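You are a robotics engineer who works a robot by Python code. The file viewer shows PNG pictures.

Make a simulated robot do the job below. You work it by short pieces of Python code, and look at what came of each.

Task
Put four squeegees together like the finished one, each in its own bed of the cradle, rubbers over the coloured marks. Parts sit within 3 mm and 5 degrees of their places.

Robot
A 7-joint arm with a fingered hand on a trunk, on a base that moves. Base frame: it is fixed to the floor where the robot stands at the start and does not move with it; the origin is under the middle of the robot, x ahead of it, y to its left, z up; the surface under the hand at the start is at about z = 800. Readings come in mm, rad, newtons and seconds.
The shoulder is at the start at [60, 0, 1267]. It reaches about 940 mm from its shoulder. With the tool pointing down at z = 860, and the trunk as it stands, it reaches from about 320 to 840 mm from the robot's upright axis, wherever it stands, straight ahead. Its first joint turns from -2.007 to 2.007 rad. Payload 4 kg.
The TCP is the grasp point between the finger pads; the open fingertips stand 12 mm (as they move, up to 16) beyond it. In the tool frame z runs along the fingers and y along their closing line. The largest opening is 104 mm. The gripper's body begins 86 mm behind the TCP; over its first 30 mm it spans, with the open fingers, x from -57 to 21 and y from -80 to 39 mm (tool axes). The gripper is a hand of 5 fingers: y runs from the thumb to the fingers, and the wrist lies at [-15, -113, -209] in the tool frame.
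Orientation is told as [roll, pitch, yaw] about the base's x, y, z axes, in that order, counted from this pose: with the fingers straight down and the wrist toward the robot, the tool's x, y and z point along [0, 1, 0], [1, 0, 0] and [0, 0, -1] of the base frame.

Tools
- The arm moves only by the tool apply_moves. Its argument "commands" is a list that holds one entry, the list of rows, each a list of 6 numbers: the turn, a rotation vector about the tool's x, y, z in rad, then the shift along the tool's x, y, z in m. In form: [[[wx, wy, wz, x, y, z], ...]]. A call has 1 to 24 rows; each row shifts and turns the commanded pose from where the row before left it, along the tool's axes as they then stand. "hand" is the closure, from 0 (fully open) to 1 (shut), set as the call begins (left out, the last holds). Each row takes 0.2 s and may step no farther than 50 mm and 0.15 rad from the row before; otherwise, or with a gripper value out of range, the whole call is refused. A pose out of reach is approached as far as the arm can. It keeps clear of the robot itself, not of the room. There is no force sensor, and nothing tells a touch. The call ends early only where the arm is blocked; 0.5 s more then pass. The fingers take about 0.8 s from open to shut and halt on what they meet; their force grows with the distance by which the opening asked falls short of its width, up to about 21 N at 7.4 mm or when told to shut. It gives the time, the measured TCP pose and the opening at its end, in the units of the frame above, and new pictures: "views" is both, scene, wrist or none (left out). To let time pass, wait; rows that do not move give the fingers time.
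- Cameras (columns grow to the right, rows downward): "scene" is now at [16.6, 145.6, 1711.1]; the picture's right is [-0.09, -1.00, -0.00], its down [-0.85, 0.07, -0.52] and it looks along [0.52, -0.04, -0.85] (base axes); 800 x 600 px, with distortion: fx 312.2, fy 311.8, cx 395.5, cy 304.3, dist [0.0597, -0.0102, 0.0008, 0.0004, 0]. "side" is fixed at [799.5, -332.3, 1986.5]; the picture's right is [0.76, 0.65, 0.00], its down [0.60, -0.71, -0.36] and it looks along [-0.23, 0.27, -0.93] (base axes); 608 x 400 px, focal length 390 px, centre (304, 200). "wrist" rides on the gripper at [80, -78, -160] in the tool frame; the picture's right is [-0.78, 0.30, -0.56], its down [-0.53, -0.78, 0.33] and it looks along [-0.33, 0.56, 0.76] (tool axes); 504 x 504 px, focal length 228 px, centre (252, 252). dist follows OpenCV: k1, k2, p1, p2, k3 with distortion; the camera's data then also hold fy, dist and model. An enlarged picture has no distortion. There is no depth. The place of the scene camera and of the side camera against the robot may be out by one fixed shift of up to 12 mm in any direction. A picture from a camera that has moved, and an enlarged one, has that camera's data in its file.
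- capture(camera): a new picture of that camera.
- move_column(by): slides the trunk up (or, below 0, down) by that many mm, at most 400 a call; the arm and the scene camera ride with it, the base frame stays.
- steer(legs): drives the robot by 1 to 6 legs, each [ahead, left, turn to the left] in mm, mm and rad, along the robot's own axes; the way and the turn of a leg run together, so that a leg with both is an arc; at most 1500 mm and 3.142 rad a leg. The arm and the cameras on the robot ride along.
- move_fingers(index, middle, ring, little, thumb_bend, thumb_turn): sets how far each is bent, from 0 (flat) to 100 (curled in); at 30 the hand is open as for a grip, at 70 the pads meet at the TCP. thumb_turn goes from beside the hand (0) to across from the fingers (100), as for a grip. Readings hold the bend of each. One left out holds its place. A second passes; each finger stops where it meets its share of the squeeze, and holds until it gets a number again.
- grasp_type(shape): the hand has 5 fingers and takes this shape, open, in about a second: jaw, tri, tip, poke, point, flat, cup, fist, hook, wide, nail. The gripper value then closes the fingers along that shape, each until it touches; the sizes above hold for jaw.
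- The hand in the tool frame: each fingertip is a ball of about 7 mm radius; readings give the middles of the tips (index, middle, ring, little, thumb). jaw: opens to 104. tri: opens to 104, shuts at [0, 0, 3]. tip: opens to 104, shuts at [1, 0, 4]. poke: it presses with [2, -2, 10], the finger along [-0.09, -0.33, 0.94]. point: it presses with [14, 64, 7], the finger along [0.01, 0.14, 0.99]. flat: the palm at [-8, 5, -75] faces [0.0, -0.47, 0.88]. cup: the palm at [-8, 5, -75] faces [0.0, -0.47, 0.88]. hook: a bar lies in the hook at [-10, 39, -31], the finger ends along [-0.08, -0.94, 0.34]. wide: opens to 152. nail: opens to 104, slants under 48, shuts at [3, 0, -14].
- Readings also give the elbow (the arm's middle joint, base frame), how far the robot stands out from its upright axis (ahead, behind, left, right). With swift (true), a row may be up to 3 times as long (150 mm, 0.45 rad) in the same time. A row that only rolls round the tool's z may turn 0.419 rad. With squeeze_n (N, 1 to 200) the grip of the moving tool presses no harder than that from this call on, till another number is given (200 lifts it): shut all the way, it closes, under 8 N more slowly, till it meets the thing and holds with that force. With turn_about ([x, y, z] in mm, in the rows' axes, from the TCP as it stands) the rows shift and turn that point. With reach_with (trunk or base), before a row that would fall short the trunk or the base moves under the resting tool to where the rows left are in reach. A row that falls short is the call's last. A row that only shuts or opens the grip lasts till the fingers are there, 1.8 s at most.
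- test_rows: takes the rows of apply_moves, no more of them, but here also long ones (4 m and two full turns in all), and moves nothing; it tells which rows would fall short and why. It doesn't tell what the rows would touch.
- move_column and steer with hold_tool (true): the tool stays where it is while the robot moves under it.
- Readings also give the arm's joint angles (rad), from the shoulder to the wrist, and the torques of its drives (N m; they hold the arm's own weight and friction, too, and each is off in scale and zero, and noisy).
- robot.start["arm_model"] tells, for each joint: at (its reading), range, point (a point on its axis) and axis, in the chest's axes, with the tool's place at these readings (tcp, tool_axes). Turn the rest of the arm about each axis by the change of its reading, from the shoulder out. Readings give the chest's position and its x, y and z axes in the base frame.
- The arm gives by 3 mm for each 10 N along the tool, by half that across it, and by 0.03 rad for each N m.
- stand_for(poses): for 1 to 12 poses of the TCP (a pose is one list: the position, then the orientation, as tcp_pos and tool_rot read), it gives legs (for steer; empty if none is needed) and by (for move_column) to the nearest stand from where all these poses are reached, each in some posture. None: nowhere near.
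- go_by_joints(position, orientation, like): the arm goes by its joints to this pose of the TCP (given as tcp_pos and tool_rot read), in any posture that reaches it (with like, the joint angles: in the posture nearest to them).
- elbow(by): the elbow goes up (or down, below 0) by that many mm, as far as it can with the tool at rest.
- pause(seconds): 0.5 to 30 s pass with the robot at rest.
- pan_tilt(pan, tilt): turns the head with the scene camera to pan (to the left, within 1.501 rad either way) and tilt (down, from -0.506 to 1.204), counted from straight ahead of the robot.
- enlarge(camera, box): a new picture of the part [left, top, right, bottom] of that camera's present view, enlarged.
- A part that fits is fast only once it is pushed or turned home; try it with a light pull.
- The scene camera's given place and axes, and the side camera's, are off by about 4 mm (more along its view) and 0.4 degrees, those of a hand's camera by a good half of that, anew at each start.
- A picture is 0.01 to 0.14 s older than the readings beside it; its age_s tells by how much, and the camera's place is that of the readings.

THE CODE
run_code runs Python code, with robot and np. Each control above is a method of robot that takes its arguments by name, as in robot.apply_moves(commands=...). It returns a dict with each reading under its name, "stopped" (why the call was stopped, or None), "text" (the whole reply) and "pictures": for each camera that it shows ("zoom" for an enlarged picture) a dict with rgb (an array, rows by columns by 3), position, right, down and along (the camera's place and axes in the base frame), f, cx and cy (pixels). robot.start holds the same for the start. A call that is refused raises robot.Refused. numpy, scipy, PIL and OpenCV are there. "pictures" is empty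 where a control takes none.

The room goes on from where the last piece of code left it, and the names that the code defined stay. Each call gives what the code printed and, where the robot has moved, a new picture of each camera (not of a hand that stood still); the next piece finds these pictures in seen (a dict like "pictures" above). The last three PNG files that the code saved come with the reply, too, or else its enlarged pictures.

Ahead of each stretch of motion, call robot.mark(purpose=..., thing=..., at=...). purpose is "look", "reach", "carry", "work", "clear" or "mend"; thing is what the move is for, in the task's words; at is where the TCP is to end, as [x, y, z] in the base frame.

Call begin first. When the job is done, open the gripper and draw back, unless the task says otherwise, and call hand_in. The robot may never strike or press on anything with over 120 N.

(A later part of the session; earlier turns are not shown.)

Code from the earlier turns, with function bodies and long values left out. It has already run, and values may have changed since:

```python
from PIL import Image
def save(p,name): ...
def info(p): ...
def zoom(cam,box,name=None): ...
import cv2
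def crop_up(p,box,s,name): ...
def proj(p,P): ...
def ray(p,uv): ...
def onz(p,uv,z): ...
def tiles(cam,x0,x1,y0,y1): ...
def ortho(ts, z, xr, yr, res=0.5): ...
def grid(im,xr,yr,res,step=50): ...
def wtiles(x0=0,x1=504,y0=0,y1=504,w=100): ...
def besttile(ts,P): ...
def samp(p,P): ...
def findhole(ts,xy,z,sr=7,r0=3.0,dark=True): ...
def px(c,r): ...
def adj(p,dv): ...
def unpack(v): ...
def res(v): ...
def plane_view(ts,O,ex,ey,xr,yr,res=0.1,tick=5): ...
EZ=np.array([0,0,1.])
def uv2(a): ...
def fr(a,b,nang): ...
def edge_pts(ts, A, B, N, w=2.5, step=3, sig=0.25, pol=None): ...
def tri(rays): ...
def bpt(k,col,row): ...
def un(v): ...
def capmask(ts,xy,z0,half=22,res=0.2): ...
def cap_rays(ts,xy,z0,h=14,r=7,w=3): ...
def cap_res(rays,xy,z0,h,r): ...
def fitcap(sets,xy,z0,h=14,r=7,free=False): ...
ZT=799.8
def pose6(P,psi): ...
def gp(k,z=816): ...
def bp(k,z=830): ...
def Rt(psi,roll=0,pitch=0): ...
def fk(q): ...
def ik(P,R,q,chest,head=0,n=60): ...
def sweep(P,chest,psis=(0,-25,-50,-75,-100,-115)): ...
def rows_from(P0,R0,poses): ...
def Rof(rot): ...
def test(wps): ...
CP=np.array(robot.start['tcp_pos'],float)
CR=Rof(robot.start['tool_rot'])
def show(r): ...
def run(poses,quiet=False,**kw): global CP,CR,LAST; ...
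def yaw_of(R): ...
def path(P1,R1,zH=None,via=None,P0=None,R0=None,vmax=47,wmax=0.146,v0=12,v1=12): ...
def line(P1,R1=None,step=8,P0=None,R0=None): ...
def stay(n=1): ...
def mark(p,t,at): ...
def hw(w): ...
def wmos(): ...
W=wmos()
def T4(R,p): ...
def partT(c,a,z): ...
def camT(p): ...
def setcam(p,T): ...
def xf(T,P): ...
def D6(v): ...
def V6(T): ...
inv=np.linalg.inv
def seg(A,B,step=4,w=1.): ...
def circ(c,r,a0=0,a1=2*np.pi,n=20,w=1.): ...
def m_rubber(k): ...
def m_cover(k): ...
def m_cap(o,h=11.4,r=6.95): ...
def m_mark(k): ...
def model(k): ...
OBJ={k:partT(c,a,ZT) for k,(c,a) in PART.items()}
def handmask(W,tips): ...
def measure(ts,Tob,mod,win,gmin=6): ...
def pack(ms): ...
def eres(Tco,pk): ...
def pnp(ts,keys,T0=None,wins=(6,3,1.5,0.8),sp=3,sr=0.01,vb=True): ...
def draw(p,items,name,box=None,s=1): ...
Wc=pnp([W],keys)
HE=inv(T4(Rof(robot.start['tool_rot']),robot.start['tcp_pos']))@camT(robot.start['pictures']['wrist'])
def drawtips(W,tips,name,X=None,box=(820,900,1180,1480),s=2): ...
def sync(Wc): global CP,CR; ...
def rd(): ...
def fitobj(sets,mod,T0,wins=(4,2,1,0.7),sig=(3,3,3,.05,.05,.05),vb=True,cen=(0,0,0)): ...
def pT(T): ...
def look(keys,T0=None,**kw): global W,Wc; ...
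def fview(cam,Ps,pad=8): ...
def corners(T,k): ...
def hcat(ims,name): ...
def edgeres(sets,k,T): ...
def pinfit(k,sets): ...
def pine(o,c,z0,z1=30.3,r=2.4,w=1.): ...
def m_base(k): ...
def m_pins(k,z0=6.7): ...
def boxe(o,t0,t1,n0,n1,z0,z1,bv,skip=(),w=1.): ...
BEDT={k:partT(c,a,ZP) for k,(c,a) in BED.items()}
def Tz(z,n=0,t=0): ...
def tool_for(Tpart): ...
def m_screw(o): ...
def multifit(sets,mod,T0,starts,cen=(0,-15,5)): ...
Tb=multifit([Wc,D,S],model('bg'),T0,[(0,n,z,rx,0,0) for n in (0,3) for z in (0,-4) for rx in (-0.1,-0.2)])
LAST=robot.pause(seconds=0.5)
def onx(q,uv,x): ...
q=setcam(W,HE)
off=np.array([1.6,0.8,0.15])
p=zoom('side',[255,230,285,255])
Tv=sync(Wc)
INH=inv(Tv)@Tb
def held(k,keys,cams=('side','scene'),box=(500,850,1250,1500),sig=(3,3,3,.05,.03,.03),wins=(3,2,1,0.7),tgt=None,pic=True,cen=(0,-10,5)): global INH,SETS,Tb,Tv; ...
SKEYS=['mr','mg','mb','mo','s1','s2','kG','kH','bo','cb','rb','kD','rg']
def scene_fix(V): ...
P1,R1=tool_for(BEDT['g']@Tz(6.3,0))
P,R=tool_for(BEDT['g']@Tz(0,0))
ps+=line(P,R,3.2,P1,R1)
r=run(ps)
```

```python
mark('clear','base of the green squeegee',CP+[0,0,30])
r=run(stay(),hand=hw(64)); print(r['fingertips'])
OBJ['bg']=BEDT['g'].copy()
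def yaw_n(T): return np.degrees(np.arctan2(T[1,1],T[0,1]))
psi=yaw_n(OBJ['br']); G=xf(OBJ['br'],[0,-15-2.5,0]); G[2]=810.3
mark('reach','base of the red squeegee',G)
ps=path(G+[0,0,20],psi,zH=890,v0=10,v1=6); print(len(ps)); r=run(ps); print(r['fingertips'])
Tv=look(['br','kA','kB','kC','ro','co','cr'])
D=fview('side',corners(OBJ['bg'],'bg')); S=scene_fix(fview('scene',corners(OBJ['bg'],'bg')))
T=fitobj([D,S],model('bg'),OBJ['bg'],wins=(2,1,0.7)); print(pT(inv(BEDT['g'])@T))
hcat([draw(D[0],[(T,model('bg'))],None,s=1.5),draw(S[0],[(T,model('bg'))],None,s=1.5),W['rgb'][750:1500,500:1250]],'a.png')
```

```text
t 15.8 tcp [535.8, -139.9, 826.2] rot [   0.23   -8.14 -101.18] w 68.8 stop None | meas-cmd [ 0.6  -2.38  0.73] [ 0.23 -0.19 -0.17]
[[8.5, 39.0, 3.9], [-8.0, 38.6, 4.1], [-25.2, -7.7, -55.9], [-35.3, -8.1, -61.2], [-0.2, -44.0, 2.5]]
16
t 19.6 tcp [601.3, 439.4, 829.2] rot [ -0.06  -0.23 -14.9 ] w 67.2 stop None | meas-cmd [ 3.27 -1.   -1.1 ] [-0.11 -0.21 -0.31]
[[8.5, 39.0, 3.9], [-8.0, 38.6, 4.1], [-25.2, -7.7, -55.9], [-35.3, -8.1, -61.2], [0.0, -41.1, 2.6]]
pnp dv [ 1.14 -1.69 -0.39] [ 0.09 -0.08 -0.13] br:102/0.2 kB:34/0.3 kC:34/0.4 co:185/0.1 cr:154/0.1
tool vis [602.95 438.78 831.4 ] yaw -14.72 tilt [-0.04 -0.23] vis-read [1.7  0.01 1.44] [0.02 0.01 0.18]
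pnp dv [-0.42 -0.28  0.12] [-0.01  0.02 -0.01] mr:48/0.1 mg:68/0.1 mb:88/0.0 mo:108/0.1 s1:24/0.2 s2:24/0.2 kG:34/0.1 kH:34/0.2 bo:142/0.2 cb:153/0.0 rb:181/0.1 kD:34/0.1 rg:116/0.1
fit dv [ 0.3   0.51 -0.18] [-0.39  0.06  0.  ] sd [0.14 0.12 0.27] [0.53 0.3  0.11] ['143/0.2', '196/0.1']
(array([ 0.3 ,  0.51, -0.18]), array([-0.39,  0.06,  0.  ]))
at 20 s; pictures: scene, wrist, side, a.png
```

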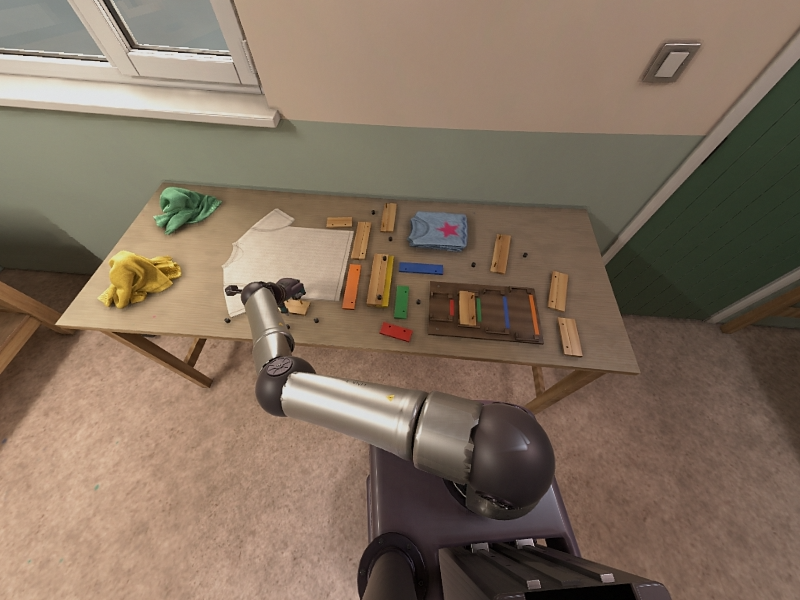

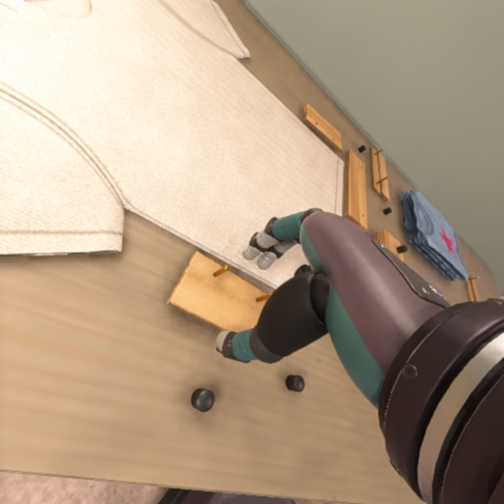

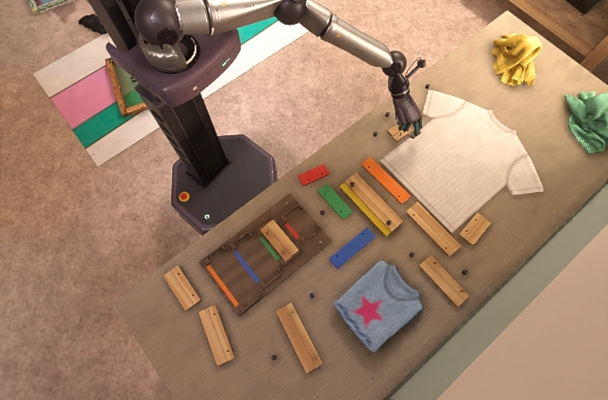

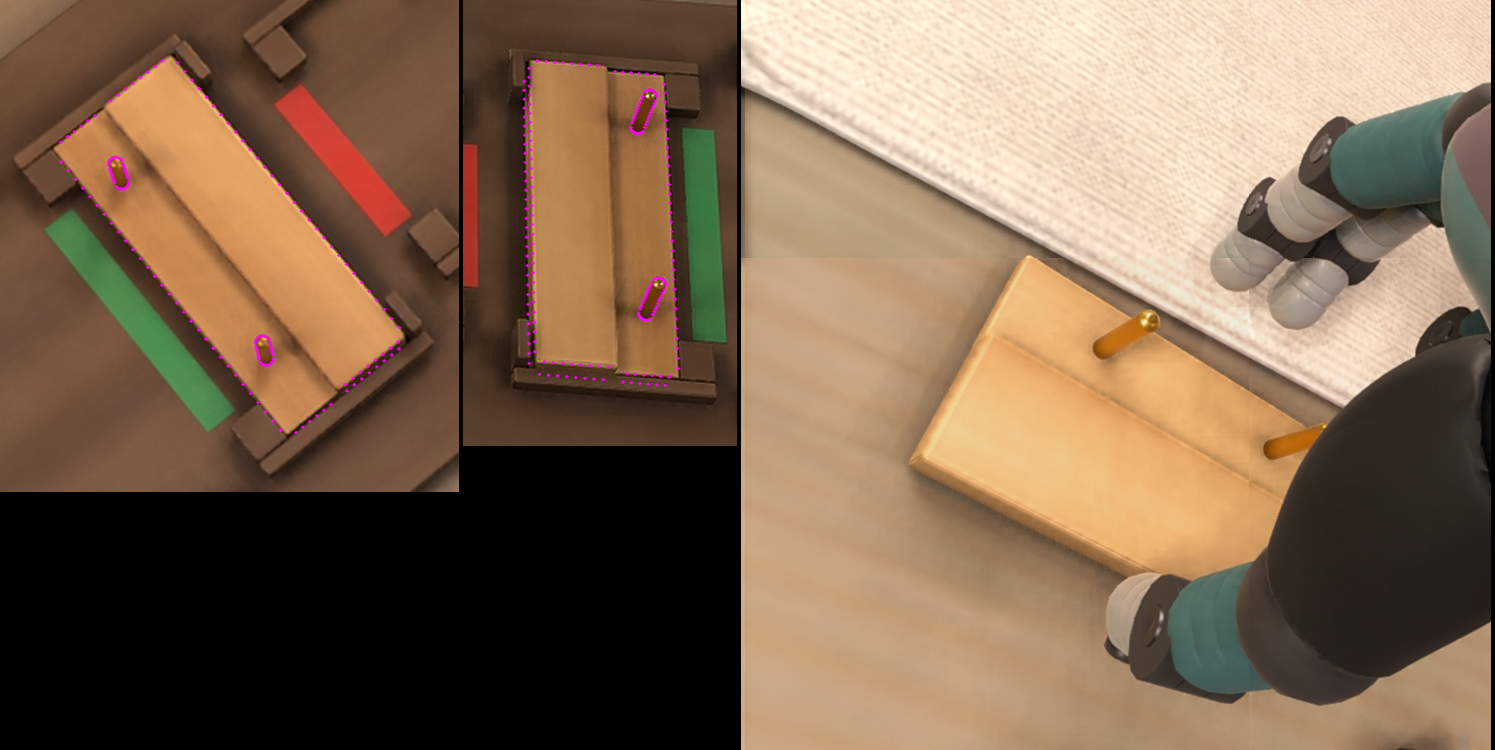

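```python
OBJ['bg']=fitobj([D,S],model('bg'),OBJ['bg'],wins=(1.5,0.7),sig=(3,3,1e-3,1e-4,1e-4,.05)); sync(Wc)
def at(k,t,n,z): P=xf(OBJ[k],[t,n,0]); P[2]=z; return P
A=at('br',1,-19.5,822); B=at('br',1,-19.8,814.2); C=at('br',1,-24,812.3); G=at('br',1,-26.5,810.2)
mark('reach','base of the red squeegee',G); R=Rt(psi)
r=run([(A,R),(B,R),(C,R),(G,R)]); print(r['fingertips'],r['joint torques'])
r=run(stay(),hand=1,squeeze_n=6); print(r['fingertips'],r['joint torques'])
Tv=look(['kA','kB','kC','ro','co','cr'])
D=fview('side',corners(OBJ['br'],'br'))
Tb=fitobj([Wc,D],model('br'),OBJ['br']@Tz(0,-8),wins=(5,3,2,1,0.7),sig=(5,5,1,.02,.02,.05)); INH=inv(Tv)@Tb; print(pT(Tb))
OFF=np.array([1.6,0.8,0.15])
def tipsin(): print('tips in part',xf(inv(INH),np.array(LAST['fingertips'])[[0,1,4]]+OFF).round(1).tolist())
tipsin()
hcat([draw(Wc[0],[(Tb,model('br'))],None,box=(600,850,1250,1500),s=1),draw(D[0],[(Tb,model('br'))],None,s=2)],'a.png')
```

```text
fit dv [ 0.34  0.58 -0.  ] [-0.  0. -0.] sd [0.13 0.08 0.  ] [0.01 0.01 0.11] ['144/0.2', '194/0.1']
STOPPED time_s: 20.4
tcp_pos: [597.3, 438.5, 824.8]
tool_rot: [-0.001, 0.001, -0.261]
gripper_width: 67.2
shape: tri
bend: [45.0, 45.0, 95.0, 96.0, 43.0, 99.0]
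fingertips: [[8.5, 39.0, 3.9], [-8.0, 38.6, 4.1], [-25.2, -7.7, -55.9], [-35.3, -8.1, -61.2], [0.0, -41.1, 2.6]]
joint angles: [-1.154, 1.826, -1.204, 0.674, 0.813, 0.731, 1.108]
joint torques: [0.93, -17.92, -6.36, -0.05, -0.8, -0.32, 0.09]
elbow: [196.3, 308.3, 1181.9]
joints allow a turn about the tool's z of: [0.0, -1.92]
trunk travel left (down, up): [-850.0, 140.0]
robot x, y, heading: [1.0, 0.9, -0.003]
stands out: [666.0, 276.0, 513.0, 276.0]
chest position: [2.0, 4.3, 1269.4]
chest axes: [[1.0, 0.0, -0.0015], [0.0, 1.0, -0.0024], [0.0015, 0.0024, 1.0]]
head pan, tilt: [-0.086, 1.019]
stopped in row 3: the arm was blocked (arm near the robot's body); the commanded pose is now the measured one
Traceback (most recent call last):
  File "code35", line 6, in <module>
    r=run([(A,R),(B,R),(C,R),(G,R)]); print(r['fingertips'],r['joint torques'])
  File "code16", line 11, in run
    if r['stopped']: print('STOPPED',r['text']); raise RuntimeError('stopped')
                                                 ^^^^^^^^^^^^^^^^^^^^^^^^^^^^^
RuntimeError: stopped
at 20 s; pictures: scene, wrist, side
```

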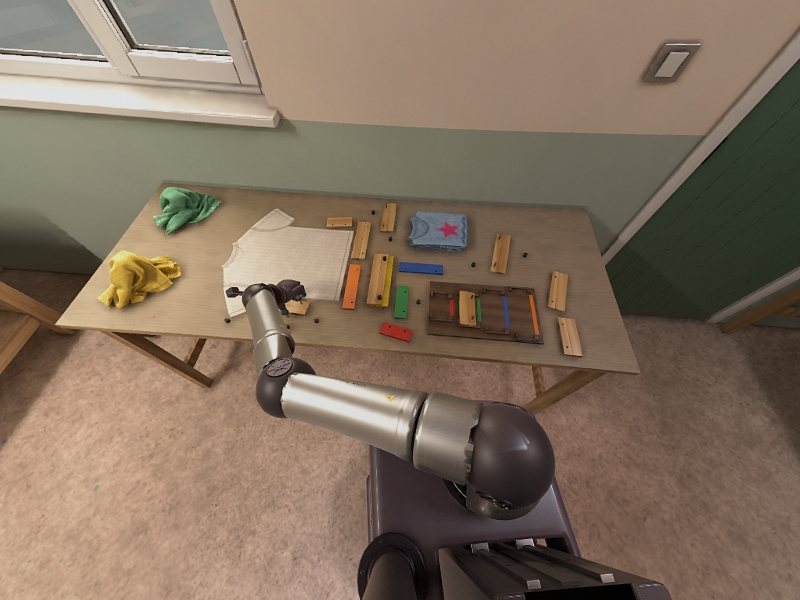

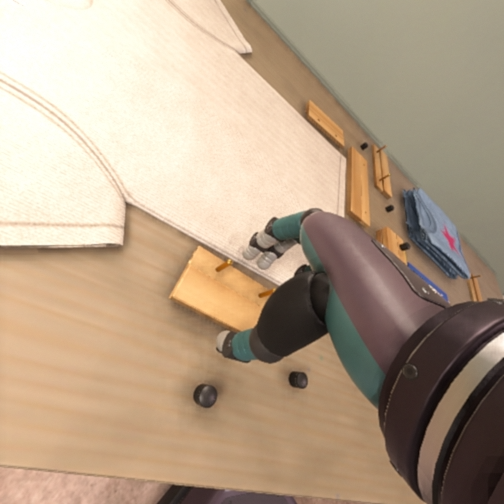

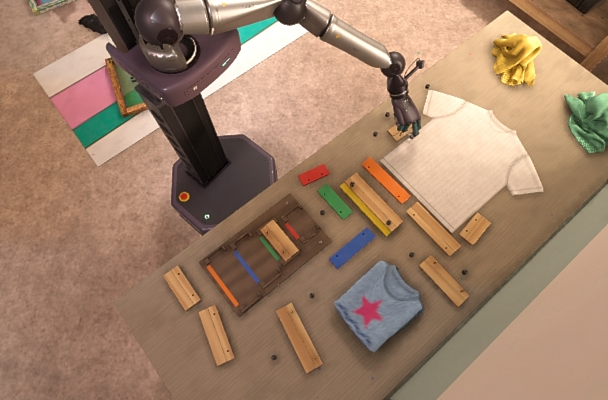

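```python
mark('mend','base of the red squeegee',LAST['tcp_pos'])
LAST=robot.elbow(by=110); print(LAST['text'][:400],LAST['elbow'],LAST['stopped'])
Tv=look(['br','kB','kC','co','cr']); sync(Wc)
def trows(ps):
    r=robot.test_rows(commands=[rows_from(CP,CR,ps)]); print(r['text'].split('\n')[0])
trows([(B,R),(C,R),(G,R)])
```

```text
time_s: 22.4
tcp_pos: [598.2, 437.9, 826.5]
tool_rot: [0.001, -0.001, -0.261]
gripper_width: 67.2
shape: tri
bend: [45.0, 45.0, 95.0, 96.0, 43.0, 99.0]
fingertips: [[8.5, 39.0, 3.9], [-8.0, 38.6, 4.1], [-25.2, -7.7, -55.9], [-35.3, -8.1, -61.2], [0.0, -41.1, 2.6]]
joint angles: [-0.909, 1.604, -0.265, 0.677, -0.546, 0.686, 1.611]
joint torques: [1.29, -18.19, -2.15, -5.37, -0.79, -0.08, 0.07]
elbo [274.1, 276.8, 1259.2] None
pnp dv [ 0.86 -2.72 -0.92] [ 0.05 -0.19 -0.13] br:103/0.2 kB:34/0.3 kC:34/0.3 co:197/0.1 cr:153/0.1
tool vis [599.94 438.04 826.86] yaw -14.70 tilt [ 0.   -0.16] vis-read [2.17 1.09 1.82] [0.12 0.08 0.19]
every row is in reach
at 22 s; pictures: scene, wrist, side, 277_zoom.png, 278_zoom.png, 279_zoom.png
```

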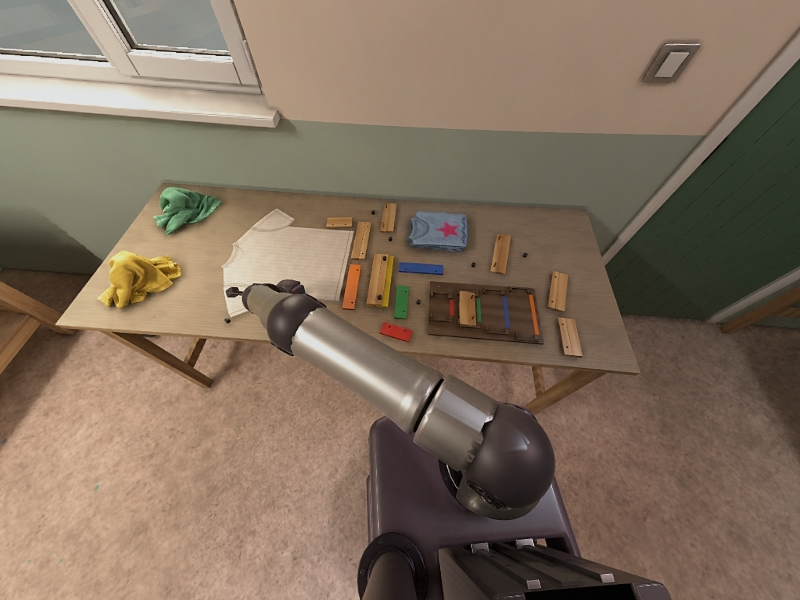

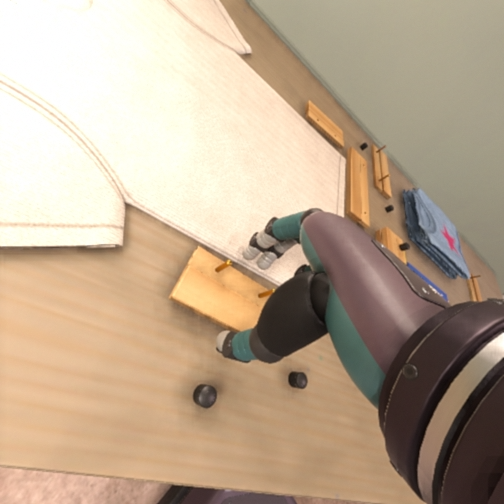

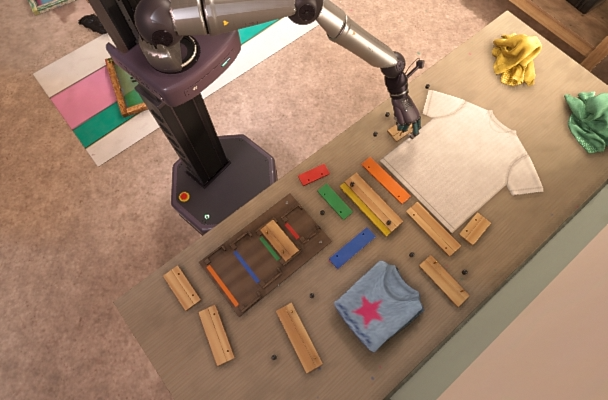

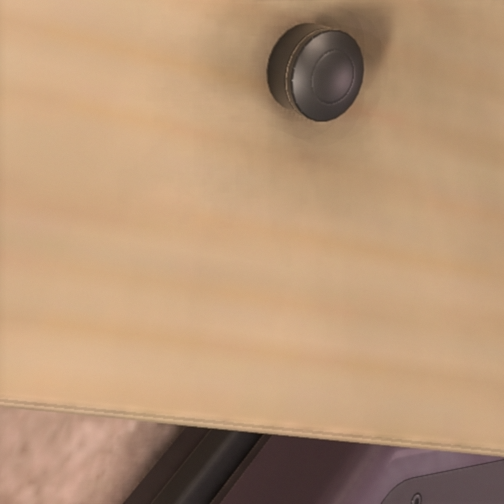

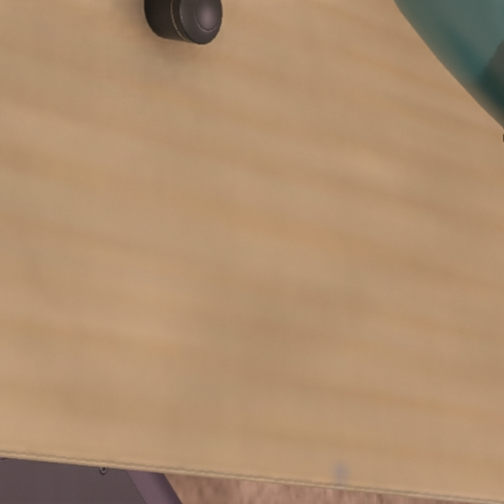

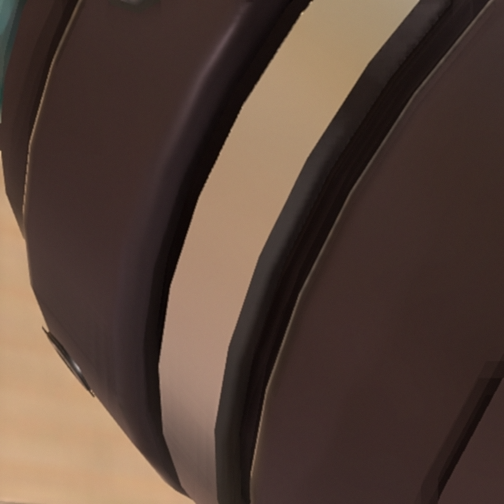

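```python
mark('reach','base of the red squeegee',G)
r=run([(at('br',1,-19.5,820),R),(B,R),(C,R),(G,R)]); print(r['fingertips'],r['joint torques'])
r=run(stay(),hand=1,squeeze_n=6); print(r['fingertips'],r['joint torques'])
Tv=look(['kA','kB','kC','ro','co','cr'])
D=fview('side',corners(OBJ['br'],'br'))
Tb=fitobj([Wc,D],model('br'),OBJ['br']@Tz(0,-8),wins=(5,3,2,1,0.7),sig=(5,5,1,.02,.02,.05)); INH=inv(Tv)@Tb; print(pT(Tb))
OFF=np.array([1.6,0.8,0.15])
def tipsin(): print('tips in part',xf(inv(INH),np.array(LAST['fingertips'])[[0,1,4]]+OFF).round(1).tolist())
tipsin()
hcat([draw(Wc[0],[(Tb,model('br'))],None,box=(600,850,1250,1500),s=1),draw(D[0],[(Tb,model('br'))],None,s=2)],'a.png')
```

```text
t 23.8 tcp [588.5, 441.9, 812.3] rot [  0.11  -0.11 -14.84] w 64.8 stop None | meas-cmd [-0.56  0.2   2.1 ] [ 0.08 -0.14 -0.25]
[[9.2, 40.5, 4.5], [-8.6, 38.6, 4.0], [-25.2, -7.7, -55.9], [-36.0, -8.4, -63.5], [0.1, -39.0, 2.8]] [1.43, -15.95, -0.78, -2.82, -0.43, -0.12, -0.03]
t 24.7 tcp [588.9, 441.8, 812.6] rot [  0.11  -0.23 -14.84] w 51.9 stop None | meas-cmd [-0.16  0.1   2.4 ] [ 0.05 -0.25 -0.25]
[[9.8, 33.0, 4.6], [-9.4, 33.8, 4.0], [-25.2, -7.4, -55.4], [-35.7, -8.4, -62.0], [0.0, -34.2, 3.0]] [0.24, -15.15, -0.3, -3.3, -0.27, -0.09, 0.04]
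pnp dv [ 0.76 -2.1   0.52] [ 0.12 -0.11 -0.1 ] kB:33/0.2 kC:34/0.4 co:216/0.2 cr:153/0.1
tool vis [589.73 441.3  812.98] yaw -14.70 tilt [-0.02 -0.41] vis-read [2.53 0.15 0.65] [ 0.06 -0.02  0.19]
fit dv [-0.   -2.09 -0.38] [-0.17 -0.3  -2.74] sd [0.26 0.25 0.36] [0.81 0.66 0.36] ['68/0.1', '105/0.3']
(array([605.2 , 438.54, 799.42]), array([  -0.17,   -0.3 , -107.33]))
tips in part [[-10.9, 17.7, 9.2], [8.2, 19.3, 9.7], [2.0, -49.0, 10.0]]
at 25 s; pictures: scene, wrist, side, a.png
```

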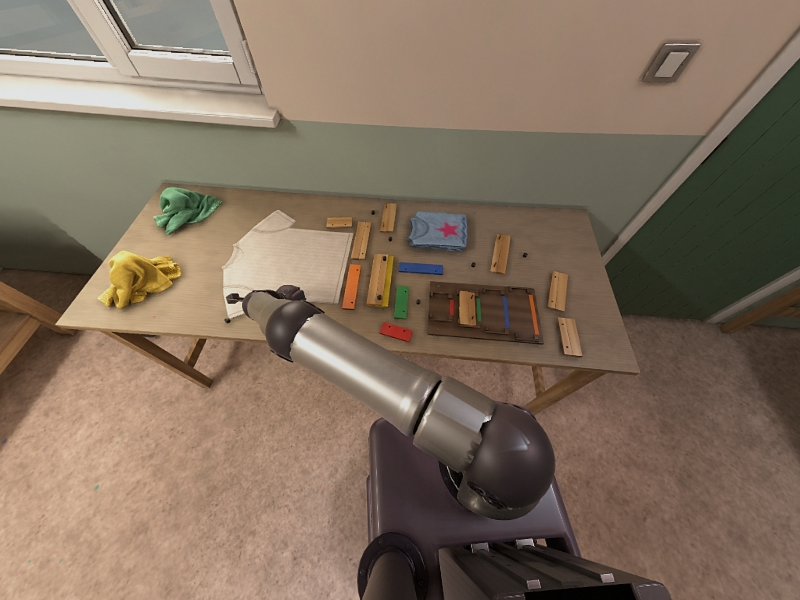

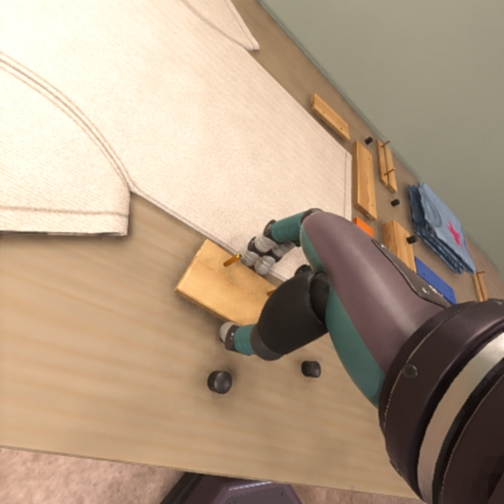

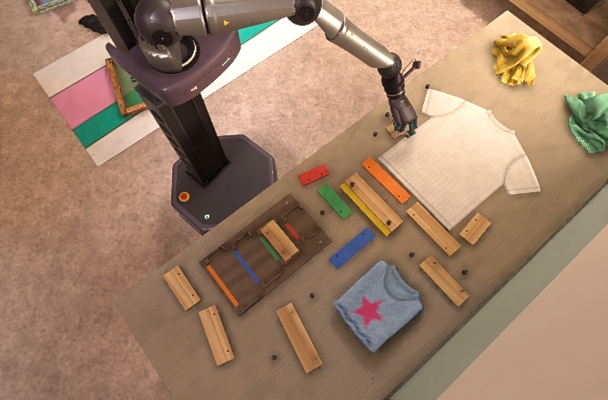

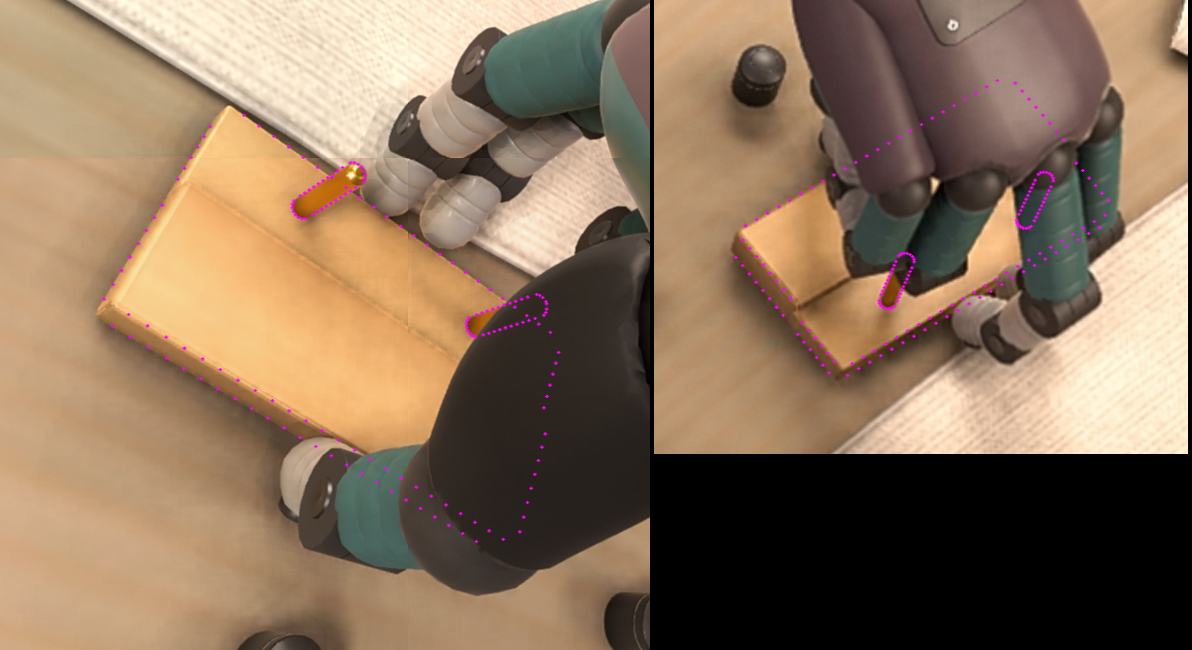

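```python
nn=uv2(np.radians(psi)); tt=np.cross(nn,EZ); G0=CP.copy(); G=G0-12*nn+23*tt
mark('mend','base of the red squeegee',G)
r=run([(G0+[0,0,5.5],R),((G0+G)/2+[0,0,6],R),(G+[0,0,5.5],R),(G+[0,0,2.5],R)]); print(r['fingertips'])
r=run([(G+[0,0,2.0],R),(G,R),(G,R)],hand=hw(60)); print(r['fingertips'],r['joint torques'])
r=run(stay(),hand=1,squeeze_n=6); print(r['fingertips'],r['joint torques'])
Tv=look(['kA','kB','kC','ro','co','cr'])
T0=Tv@INH; T0[2,3]=ZT; D=fview('side',corners(T0,'br'))
Tb=fitobj([Wc,D],model('br'),T0,wins=(5,3,2,1,0.7),sig=(5,5,1,.02,.02,.05)); INH=inv(Tv)@Tb; print(pT(Tb)); tipsin()
hcat([draw(Wc[0],[(Tb,model('br'))],None,box=(600,850,1250,1500),s=1),draw(D[0],[(Tb,model('br'))],None,s=2)],'a.png')
```

```text
t 25.9 tcp [570.8, 423.6, 816.6] rot [  0.11  -0.52 -14.73] w 44.2 stop None | meas-cmd [-0.86  1.13  3.9 ] [-0.02 -0.53 -0.14]
[[9.2, 29.4, 4.0], [-7.8, 31.2, 4.0], [-24.5, -5.7, -63.1], [-35.6, -5.8, -69.7], [0.8, -28.1, 3.0]]
t 27.7 tcp [570.2, 422.0, 811.9] rot [ -0.11  -0.11 -14.84] w 60.0 stop None | meas-cmd [-1.46 -0.47  1.7 ] [-0.14 -0.08 -0.25]
[[8.8, 36.8, 3.5], [-8.1, 36.9, 3.6], [-25.5, -6.8, -55.7], [-35.2, -8.1, -61.8], [-0.2, -38.2, 3.0]] [1.16, -15.93, -2.53, -4.03, -0.48, -0.01, 0.06]
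t 28.8 tcp [570.2, 422.4, 812.3] rot [  0.    -0.11 -14.84] w 48.7 stop None | meas-cmd [-1.46 -0.07  2.1 ] [-0.03 -0.11 -0.25]
[[9.4, 30.5, 3.9], [-8.9, 30.5, 4.1], [-25.5, -6.8, -55.7], [-35.1, -8.1, -63.5], [-0.3, -34.2, 2.9]] [1.91, -16.67, -1.19, -3.07, -0.4, -0.08, -0.02]
pnp dv [ 1.16 -1.04  0.43] [ 0.03 -0.05 -0.08] kB:32/0.1 kC:6/0.2 ro:26/0.5 co:220/0.2 cr:154/0.1
tool vis [571.89 422.35 812.35] yaw -14.63 tilt [-0.08 -0.23] vis-read [ 1.31 -0.69  0.61] [0.02 0.03 0.09]
fit dv [-4.83 -2.22 -0.34] [0.94 0.07 4.07] sd [0.17 0.23 0.3 ] [0.78 0.48 0.27] ['87/0.2', '101/0.2']
(array([586.63, 424.87, 799.44]), array([   0.59,   -0.36, -103.18]))
tips in part [[-4.3, 17.9, 8.8], [14.0, 17.4, 8.5], [3.7, -47.0, 10.2]]
at 29 s; pictures: scene, wrist, side, a.png
```

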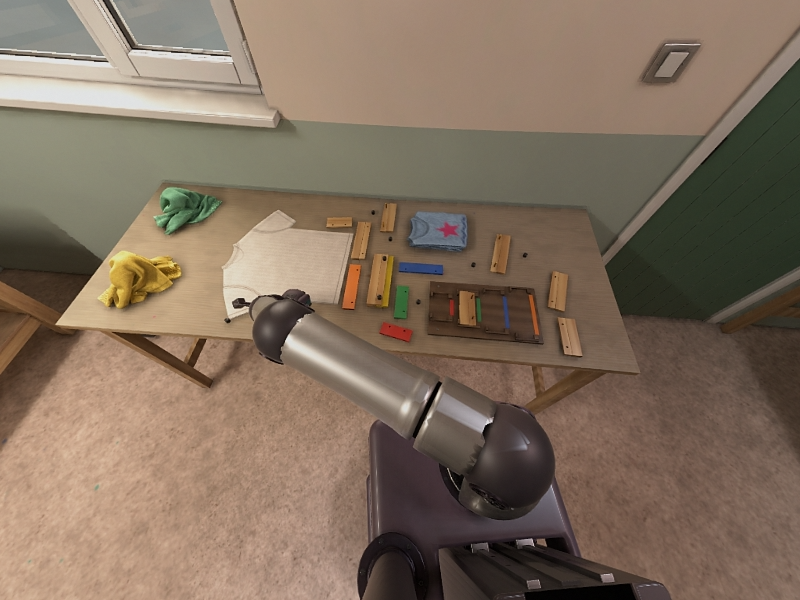

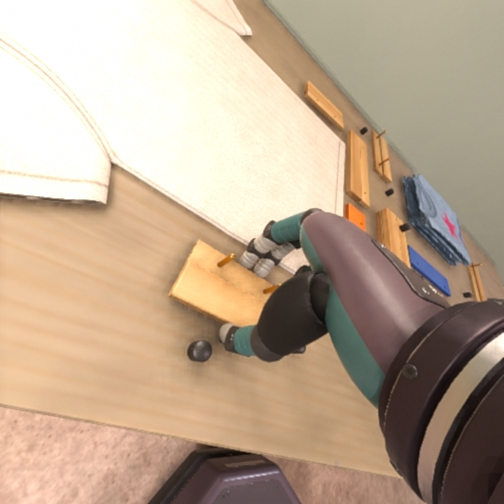

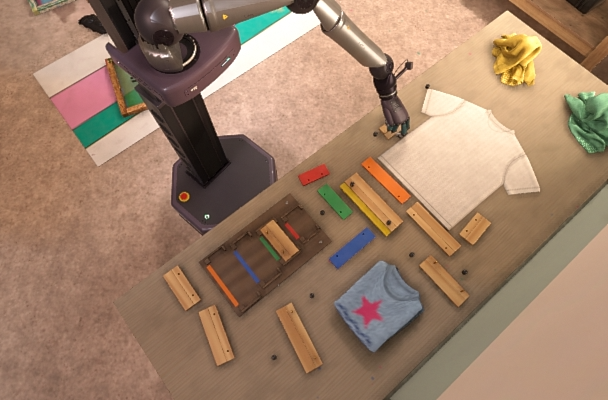

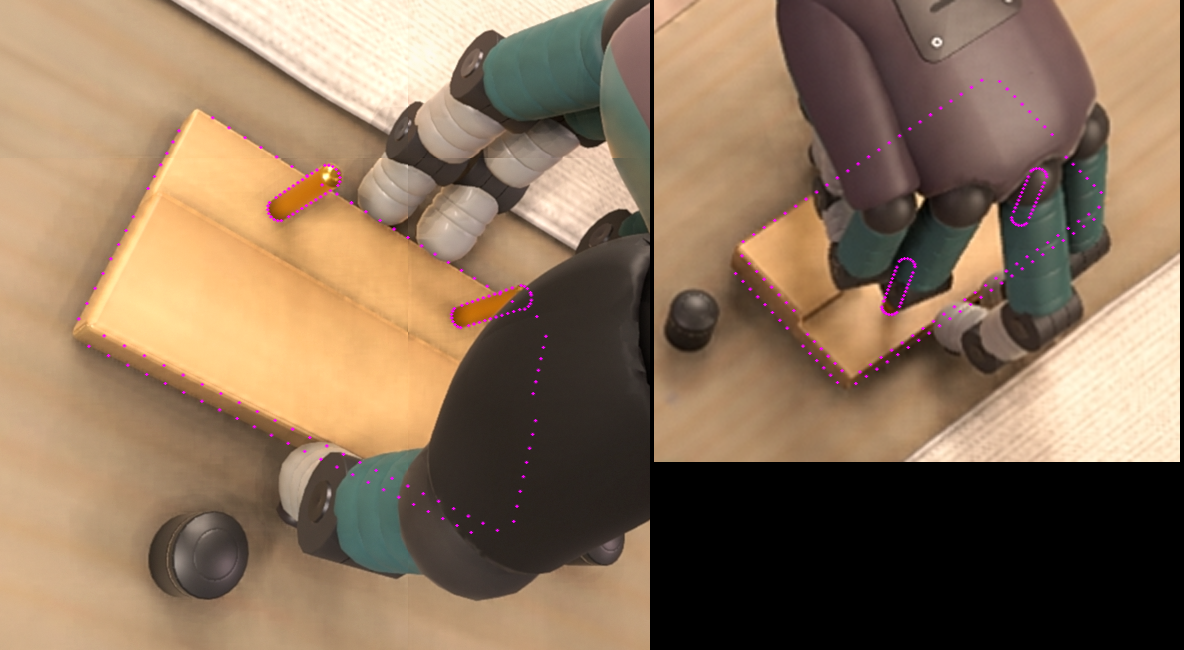

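```python
tw=xf(Tv,np.array(LAST['fingertips'])[[0,1,4]]+OFF)
def sph(ts,c,r=7):
    p,_=besttile(ts,c); d=un(c-p['position']); e1=un(np.cross(d,EZ)); e2=np.cross(d,e1)
    return plane_view([p],c,e1,-e2*np.sign(-e2[2]),(-16,16),(-16,16),0.07,2)
ims=[]
for ts in (Wc,D):
    for i in (0,1,2):
        im=sph(ts,tw[i]); cv2.circle(im,(228,228),100,(255,0,255),1); ims.append(im)
Image.fromarray(np.vstack([np.hstack(ims[:3]),np.hstack(ims[3:])])).save('a.png')
```

```text
at 29 s; pictures: a.png
```

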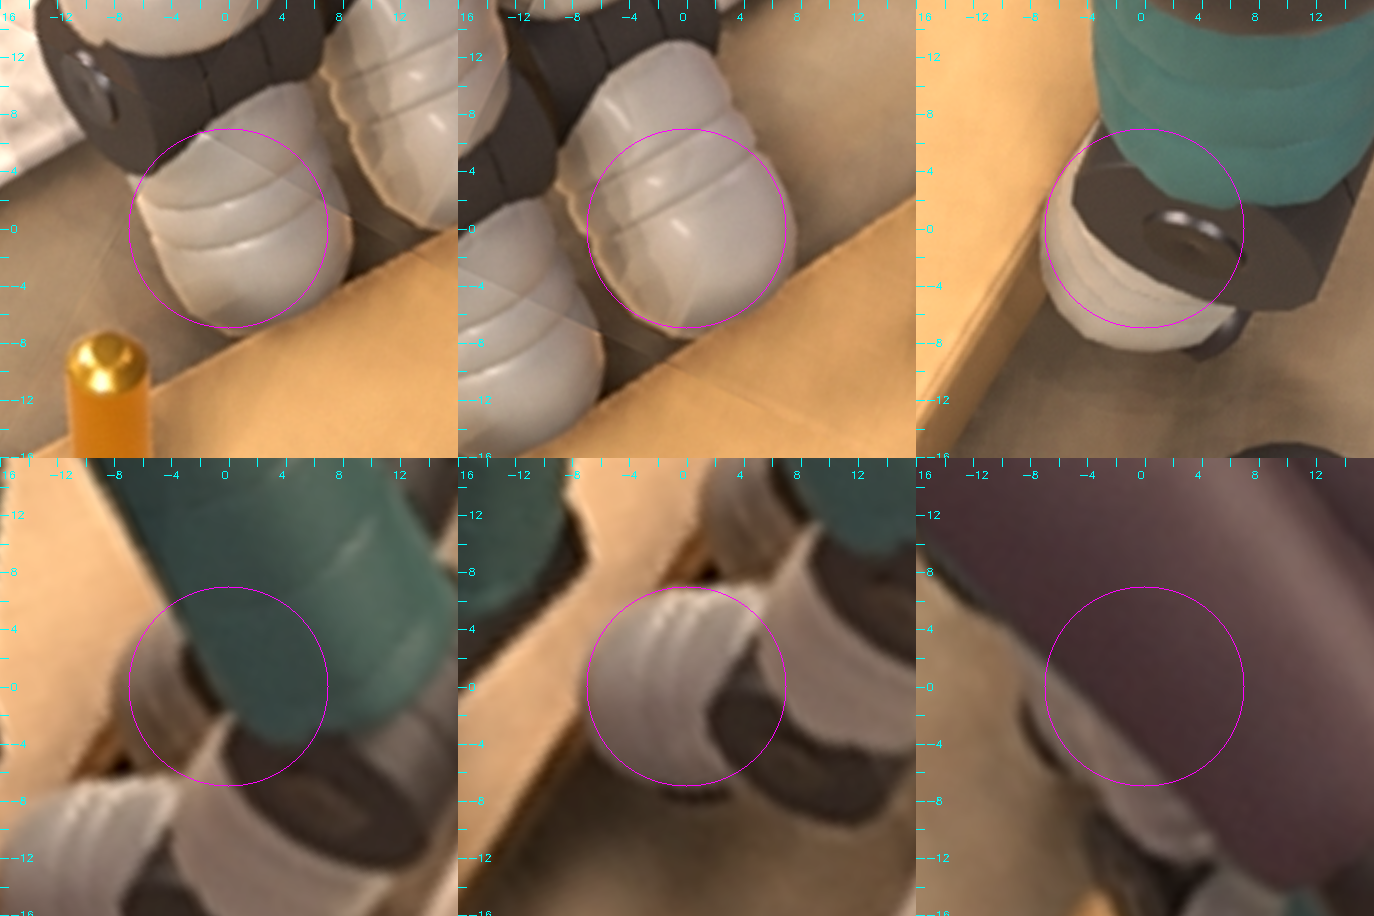

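```python
G0=CP.copy(); mark('carry','base of the red squeegee',tool_for(BEDT['r'])[0])
r=run([(G0+[0,0,z],CR) for z in (4,10,18,26)]); print(r['fingertips'])
held('br',['kA','kB','kC','ro','co','cr'],cams=('side',),sig=(5,5,5,.2,.1,.1),wins=(5,3,2,1,.7),box=(600,850,1250,1500)); print(pT(Tb)); tipsin()
```

```text
t 30.2 tcp [570.5, 420.8, 836.0] rot [ -0.11  -0.06 -14.95] w 42.2 stop None | meas-cmd [-1.16 -1.67 -0.2 ] [-0.13 -0.03 -0.37]
[[8.5, 26.0, 4.8], [-9.9, 28.9, 4.0], [-24.4, -6.1, -64.9], [-37.5, -6.5, -70.6], [0.0, -30.0, 2.9]]
pnp dv [-0.9  -1.41 -0.31] [ 0.06 -0.23 -0.1 ] kB:33/0.2 co:220/0.2 cr:154/0.1
tool vis [571.98 421.03 836.46] yaw -14.65 tilt [-0.07 -0.13] vis-read [ 1.16  1.96 -0.14] [0.16 0.07 0.19]
fit dv [-0.06  4.53  1.92] [ 4.87 -3.09  0.5 ] sd [0.24 0.21 0.4 ] [0.62 0.57 0.35] ['71/0.6', '85/0.4']
(array([591.45, 422.35, 826.36]), array([   5.35,   -3.48, -102.87]))
tips in part [[-3.3, 8.9, 4.6], [15.2, 11.2, 4.1], [3.5, -47.0, 11.2]]
at 30 s; pictures: scene, wrist, side, a.png
```

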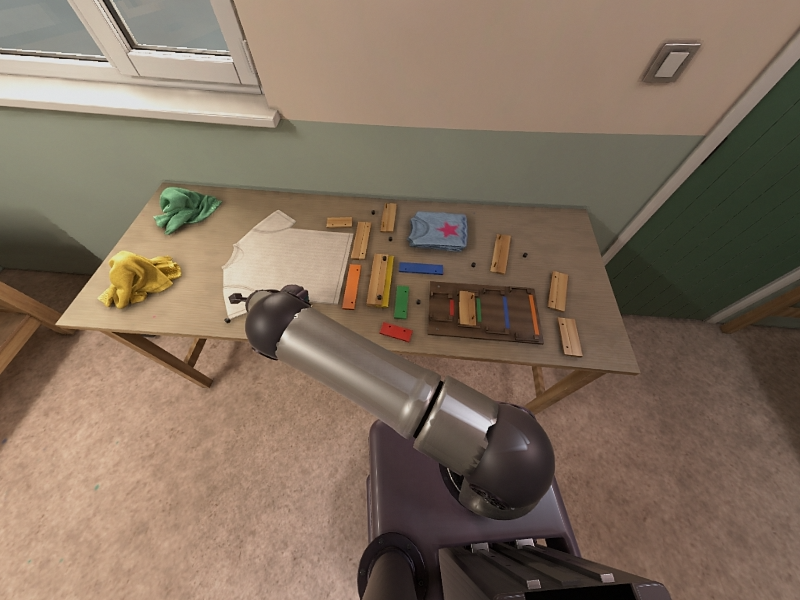

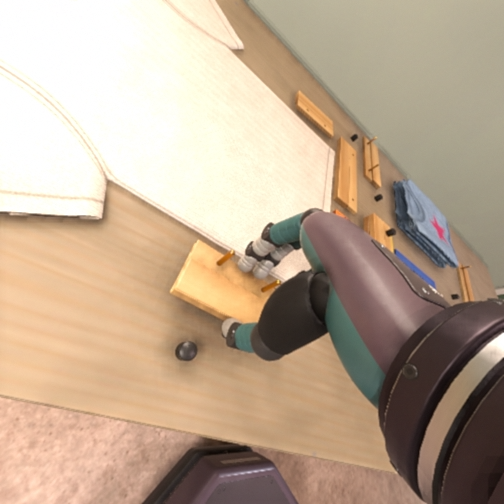

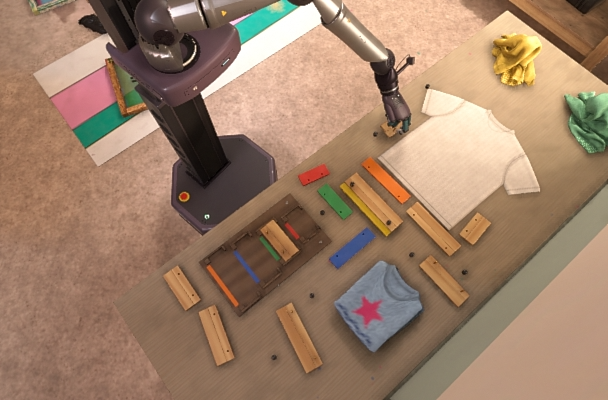

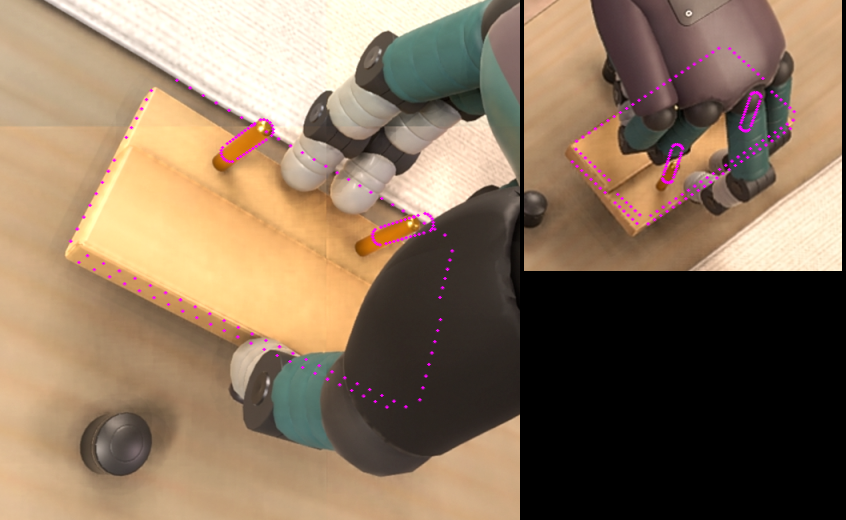

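```python
T0=Tv@T4(np.eye(3),[0,0,0])@inv(Tv)@Tb
T0=partT([586.6,423.5],np.radians(-13.2),823.5)
Tb=multifit(SETS,model('br'),T0,[(0,n,z,rx,0,0) for n in (0,3) for z in (-2,-5) for rx in (-0.07,-0.15)])
INH=inv(Tv)@Tb; print(pT(Tb),pT(inv(T0)@Tb)); tipsin()
hcat([draw(Wc[0],[(Tb,model('br'))],None,box=(600,850,1250,1500),s=1),draw(SETS[1][0],[(Tb,model('br'))],None,s=2.5)],'a.png')
```

```text
[90, 90, 89, 89, 89, 89, 88, 83]
(array([588.58, 422.95, 819.13]), array([  -7.68,    0.15, -103.54])) (array([ 0.08,  2.05, -4.37]), array([-7.68,  0.15, -0.34]))
tips in part [[-3.9, 9.6, 13.8], [14.6, 12.0, 15.0], [3.6, -46.3, 8.1]]
at 30 s; pictures: a.png
```

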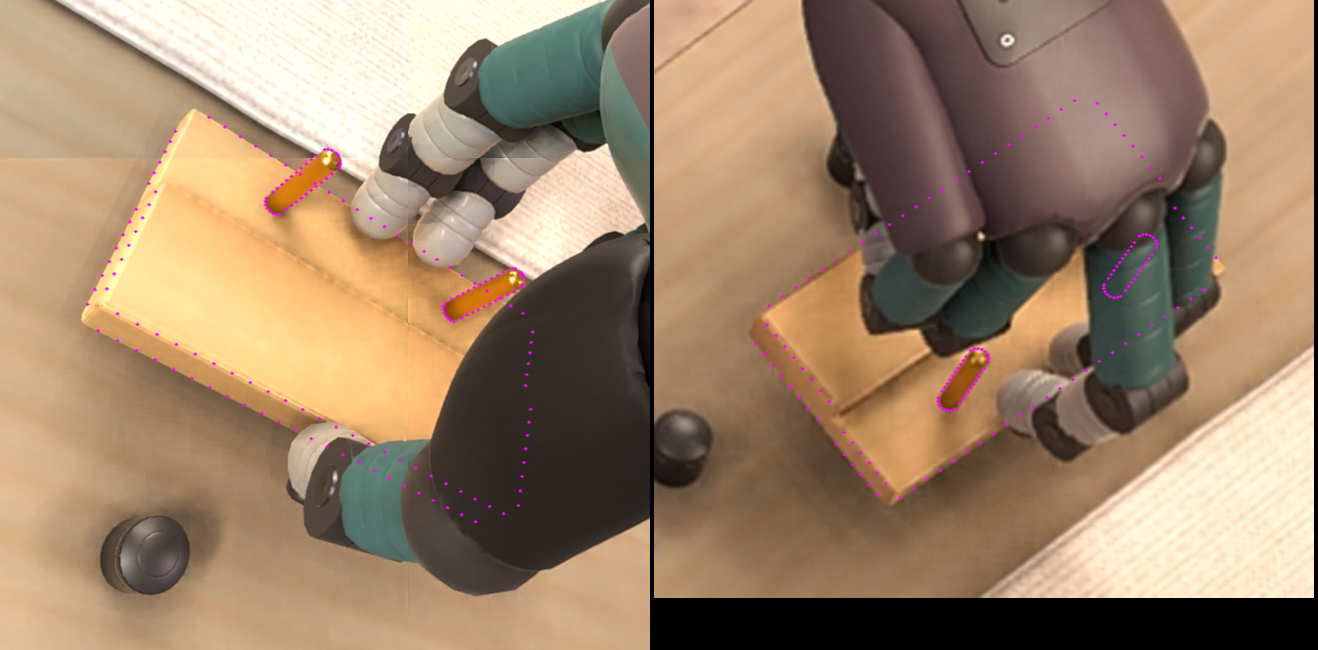

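```python
def ok(ps):
    idx=np.unique(np.linspace(0,len(ps)-1,min(len(ps),24)).round().astype(int))
    t=robot.test_rows(commands=[rows_from(CP,CR,[ps[i] for i in idx])])['text'].split('\n')[0]
    if not t.startswith('every'): print('TEST',t)
    return t.startswith('every')
sync(Wc)
P,R=tool_for(BEDT['r']@Tz(17,1))
ps=path(P,R,zH=865,via=(505,190),v0=14,v1=6); print(len(ps))
CK=['mg','mb','mo','bo','cb','cg','kG','kH','s1','s2','bg','rb','kD']
if ok(ps+line(*tool_for(BEDT['r']),20,P,R)):
    r=run(ps); print(r['fingertips'],r['joint angles'])
    held('br',CK,tgt=BEDT['r'],box=(600,850,1250,1500)); tipsin()
```

```text
14
t 33.6 tcp [545.2, -49.4, 837.7] rot [   0.06   -7.85 -101.7 ] w 41.9 stop None | meas-cmd [-3.75  1.34 -1.99] [-0.04 -0.09 -0.25]
[[8.5, 26.0, 4.8], [-9.9, 28.9, 4.0], [-24.6, -4.7, -65.2], [-36.6, -5.4, -70.1], [0.0, -30.0, 2.9]] [-0.52, 1.454, -0.525, 1.295, -0.173, 0.864, 2.246]
pnp dv [ 1.34  3.08 -0.68] [ 0.09 -0.06 -0.14] mg:51/0.2 mb:88/0.1 mo:108/0.4 bo:163/0.3 cb:195/0.1 cg:171/0.1 kG:34/0.2 kH:31/0.7 s1:24/0.5 bg:94/0.3 rb:56/0.4 kD:33/0.2
tool vis [545.16 -47.97 838.72] yaw -101.43 tilt [-7.82  1.61] vis-read [-1.76  2.57 -0.06] [0.01 0.03 0.17]
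pnp dv [-0.49 -0.02  0.38] [-0.    0.03 -0.02] mr:30/0.1 mg:68/0.1 mb:88/0.0 mo:108/0.1 s1:7/0.4 kG:34/0.1 kH:34/0.2 bo:143/0.2 cb:150/0.0 rb:107/0.1
fit dv [-0.28  0.04 -0.  ] [-0.72 -0.11 -0.14] sd [0.08 0.11 0.22] [0.53 0.28 0.21] ['89/0.2', '105/0.1', '72/0.2']
rel. to target (array([ 3.97, -1.03, 15.95]), array([-0.57, -0.1 , -0.13]))
tips in part [[-3.6, 9.4, 14.1], [14.8, 11.8, 15.3], [3.9, -46.4, 7.6]]
at 34 s; pictures: scene, wrist, side, a.png
```

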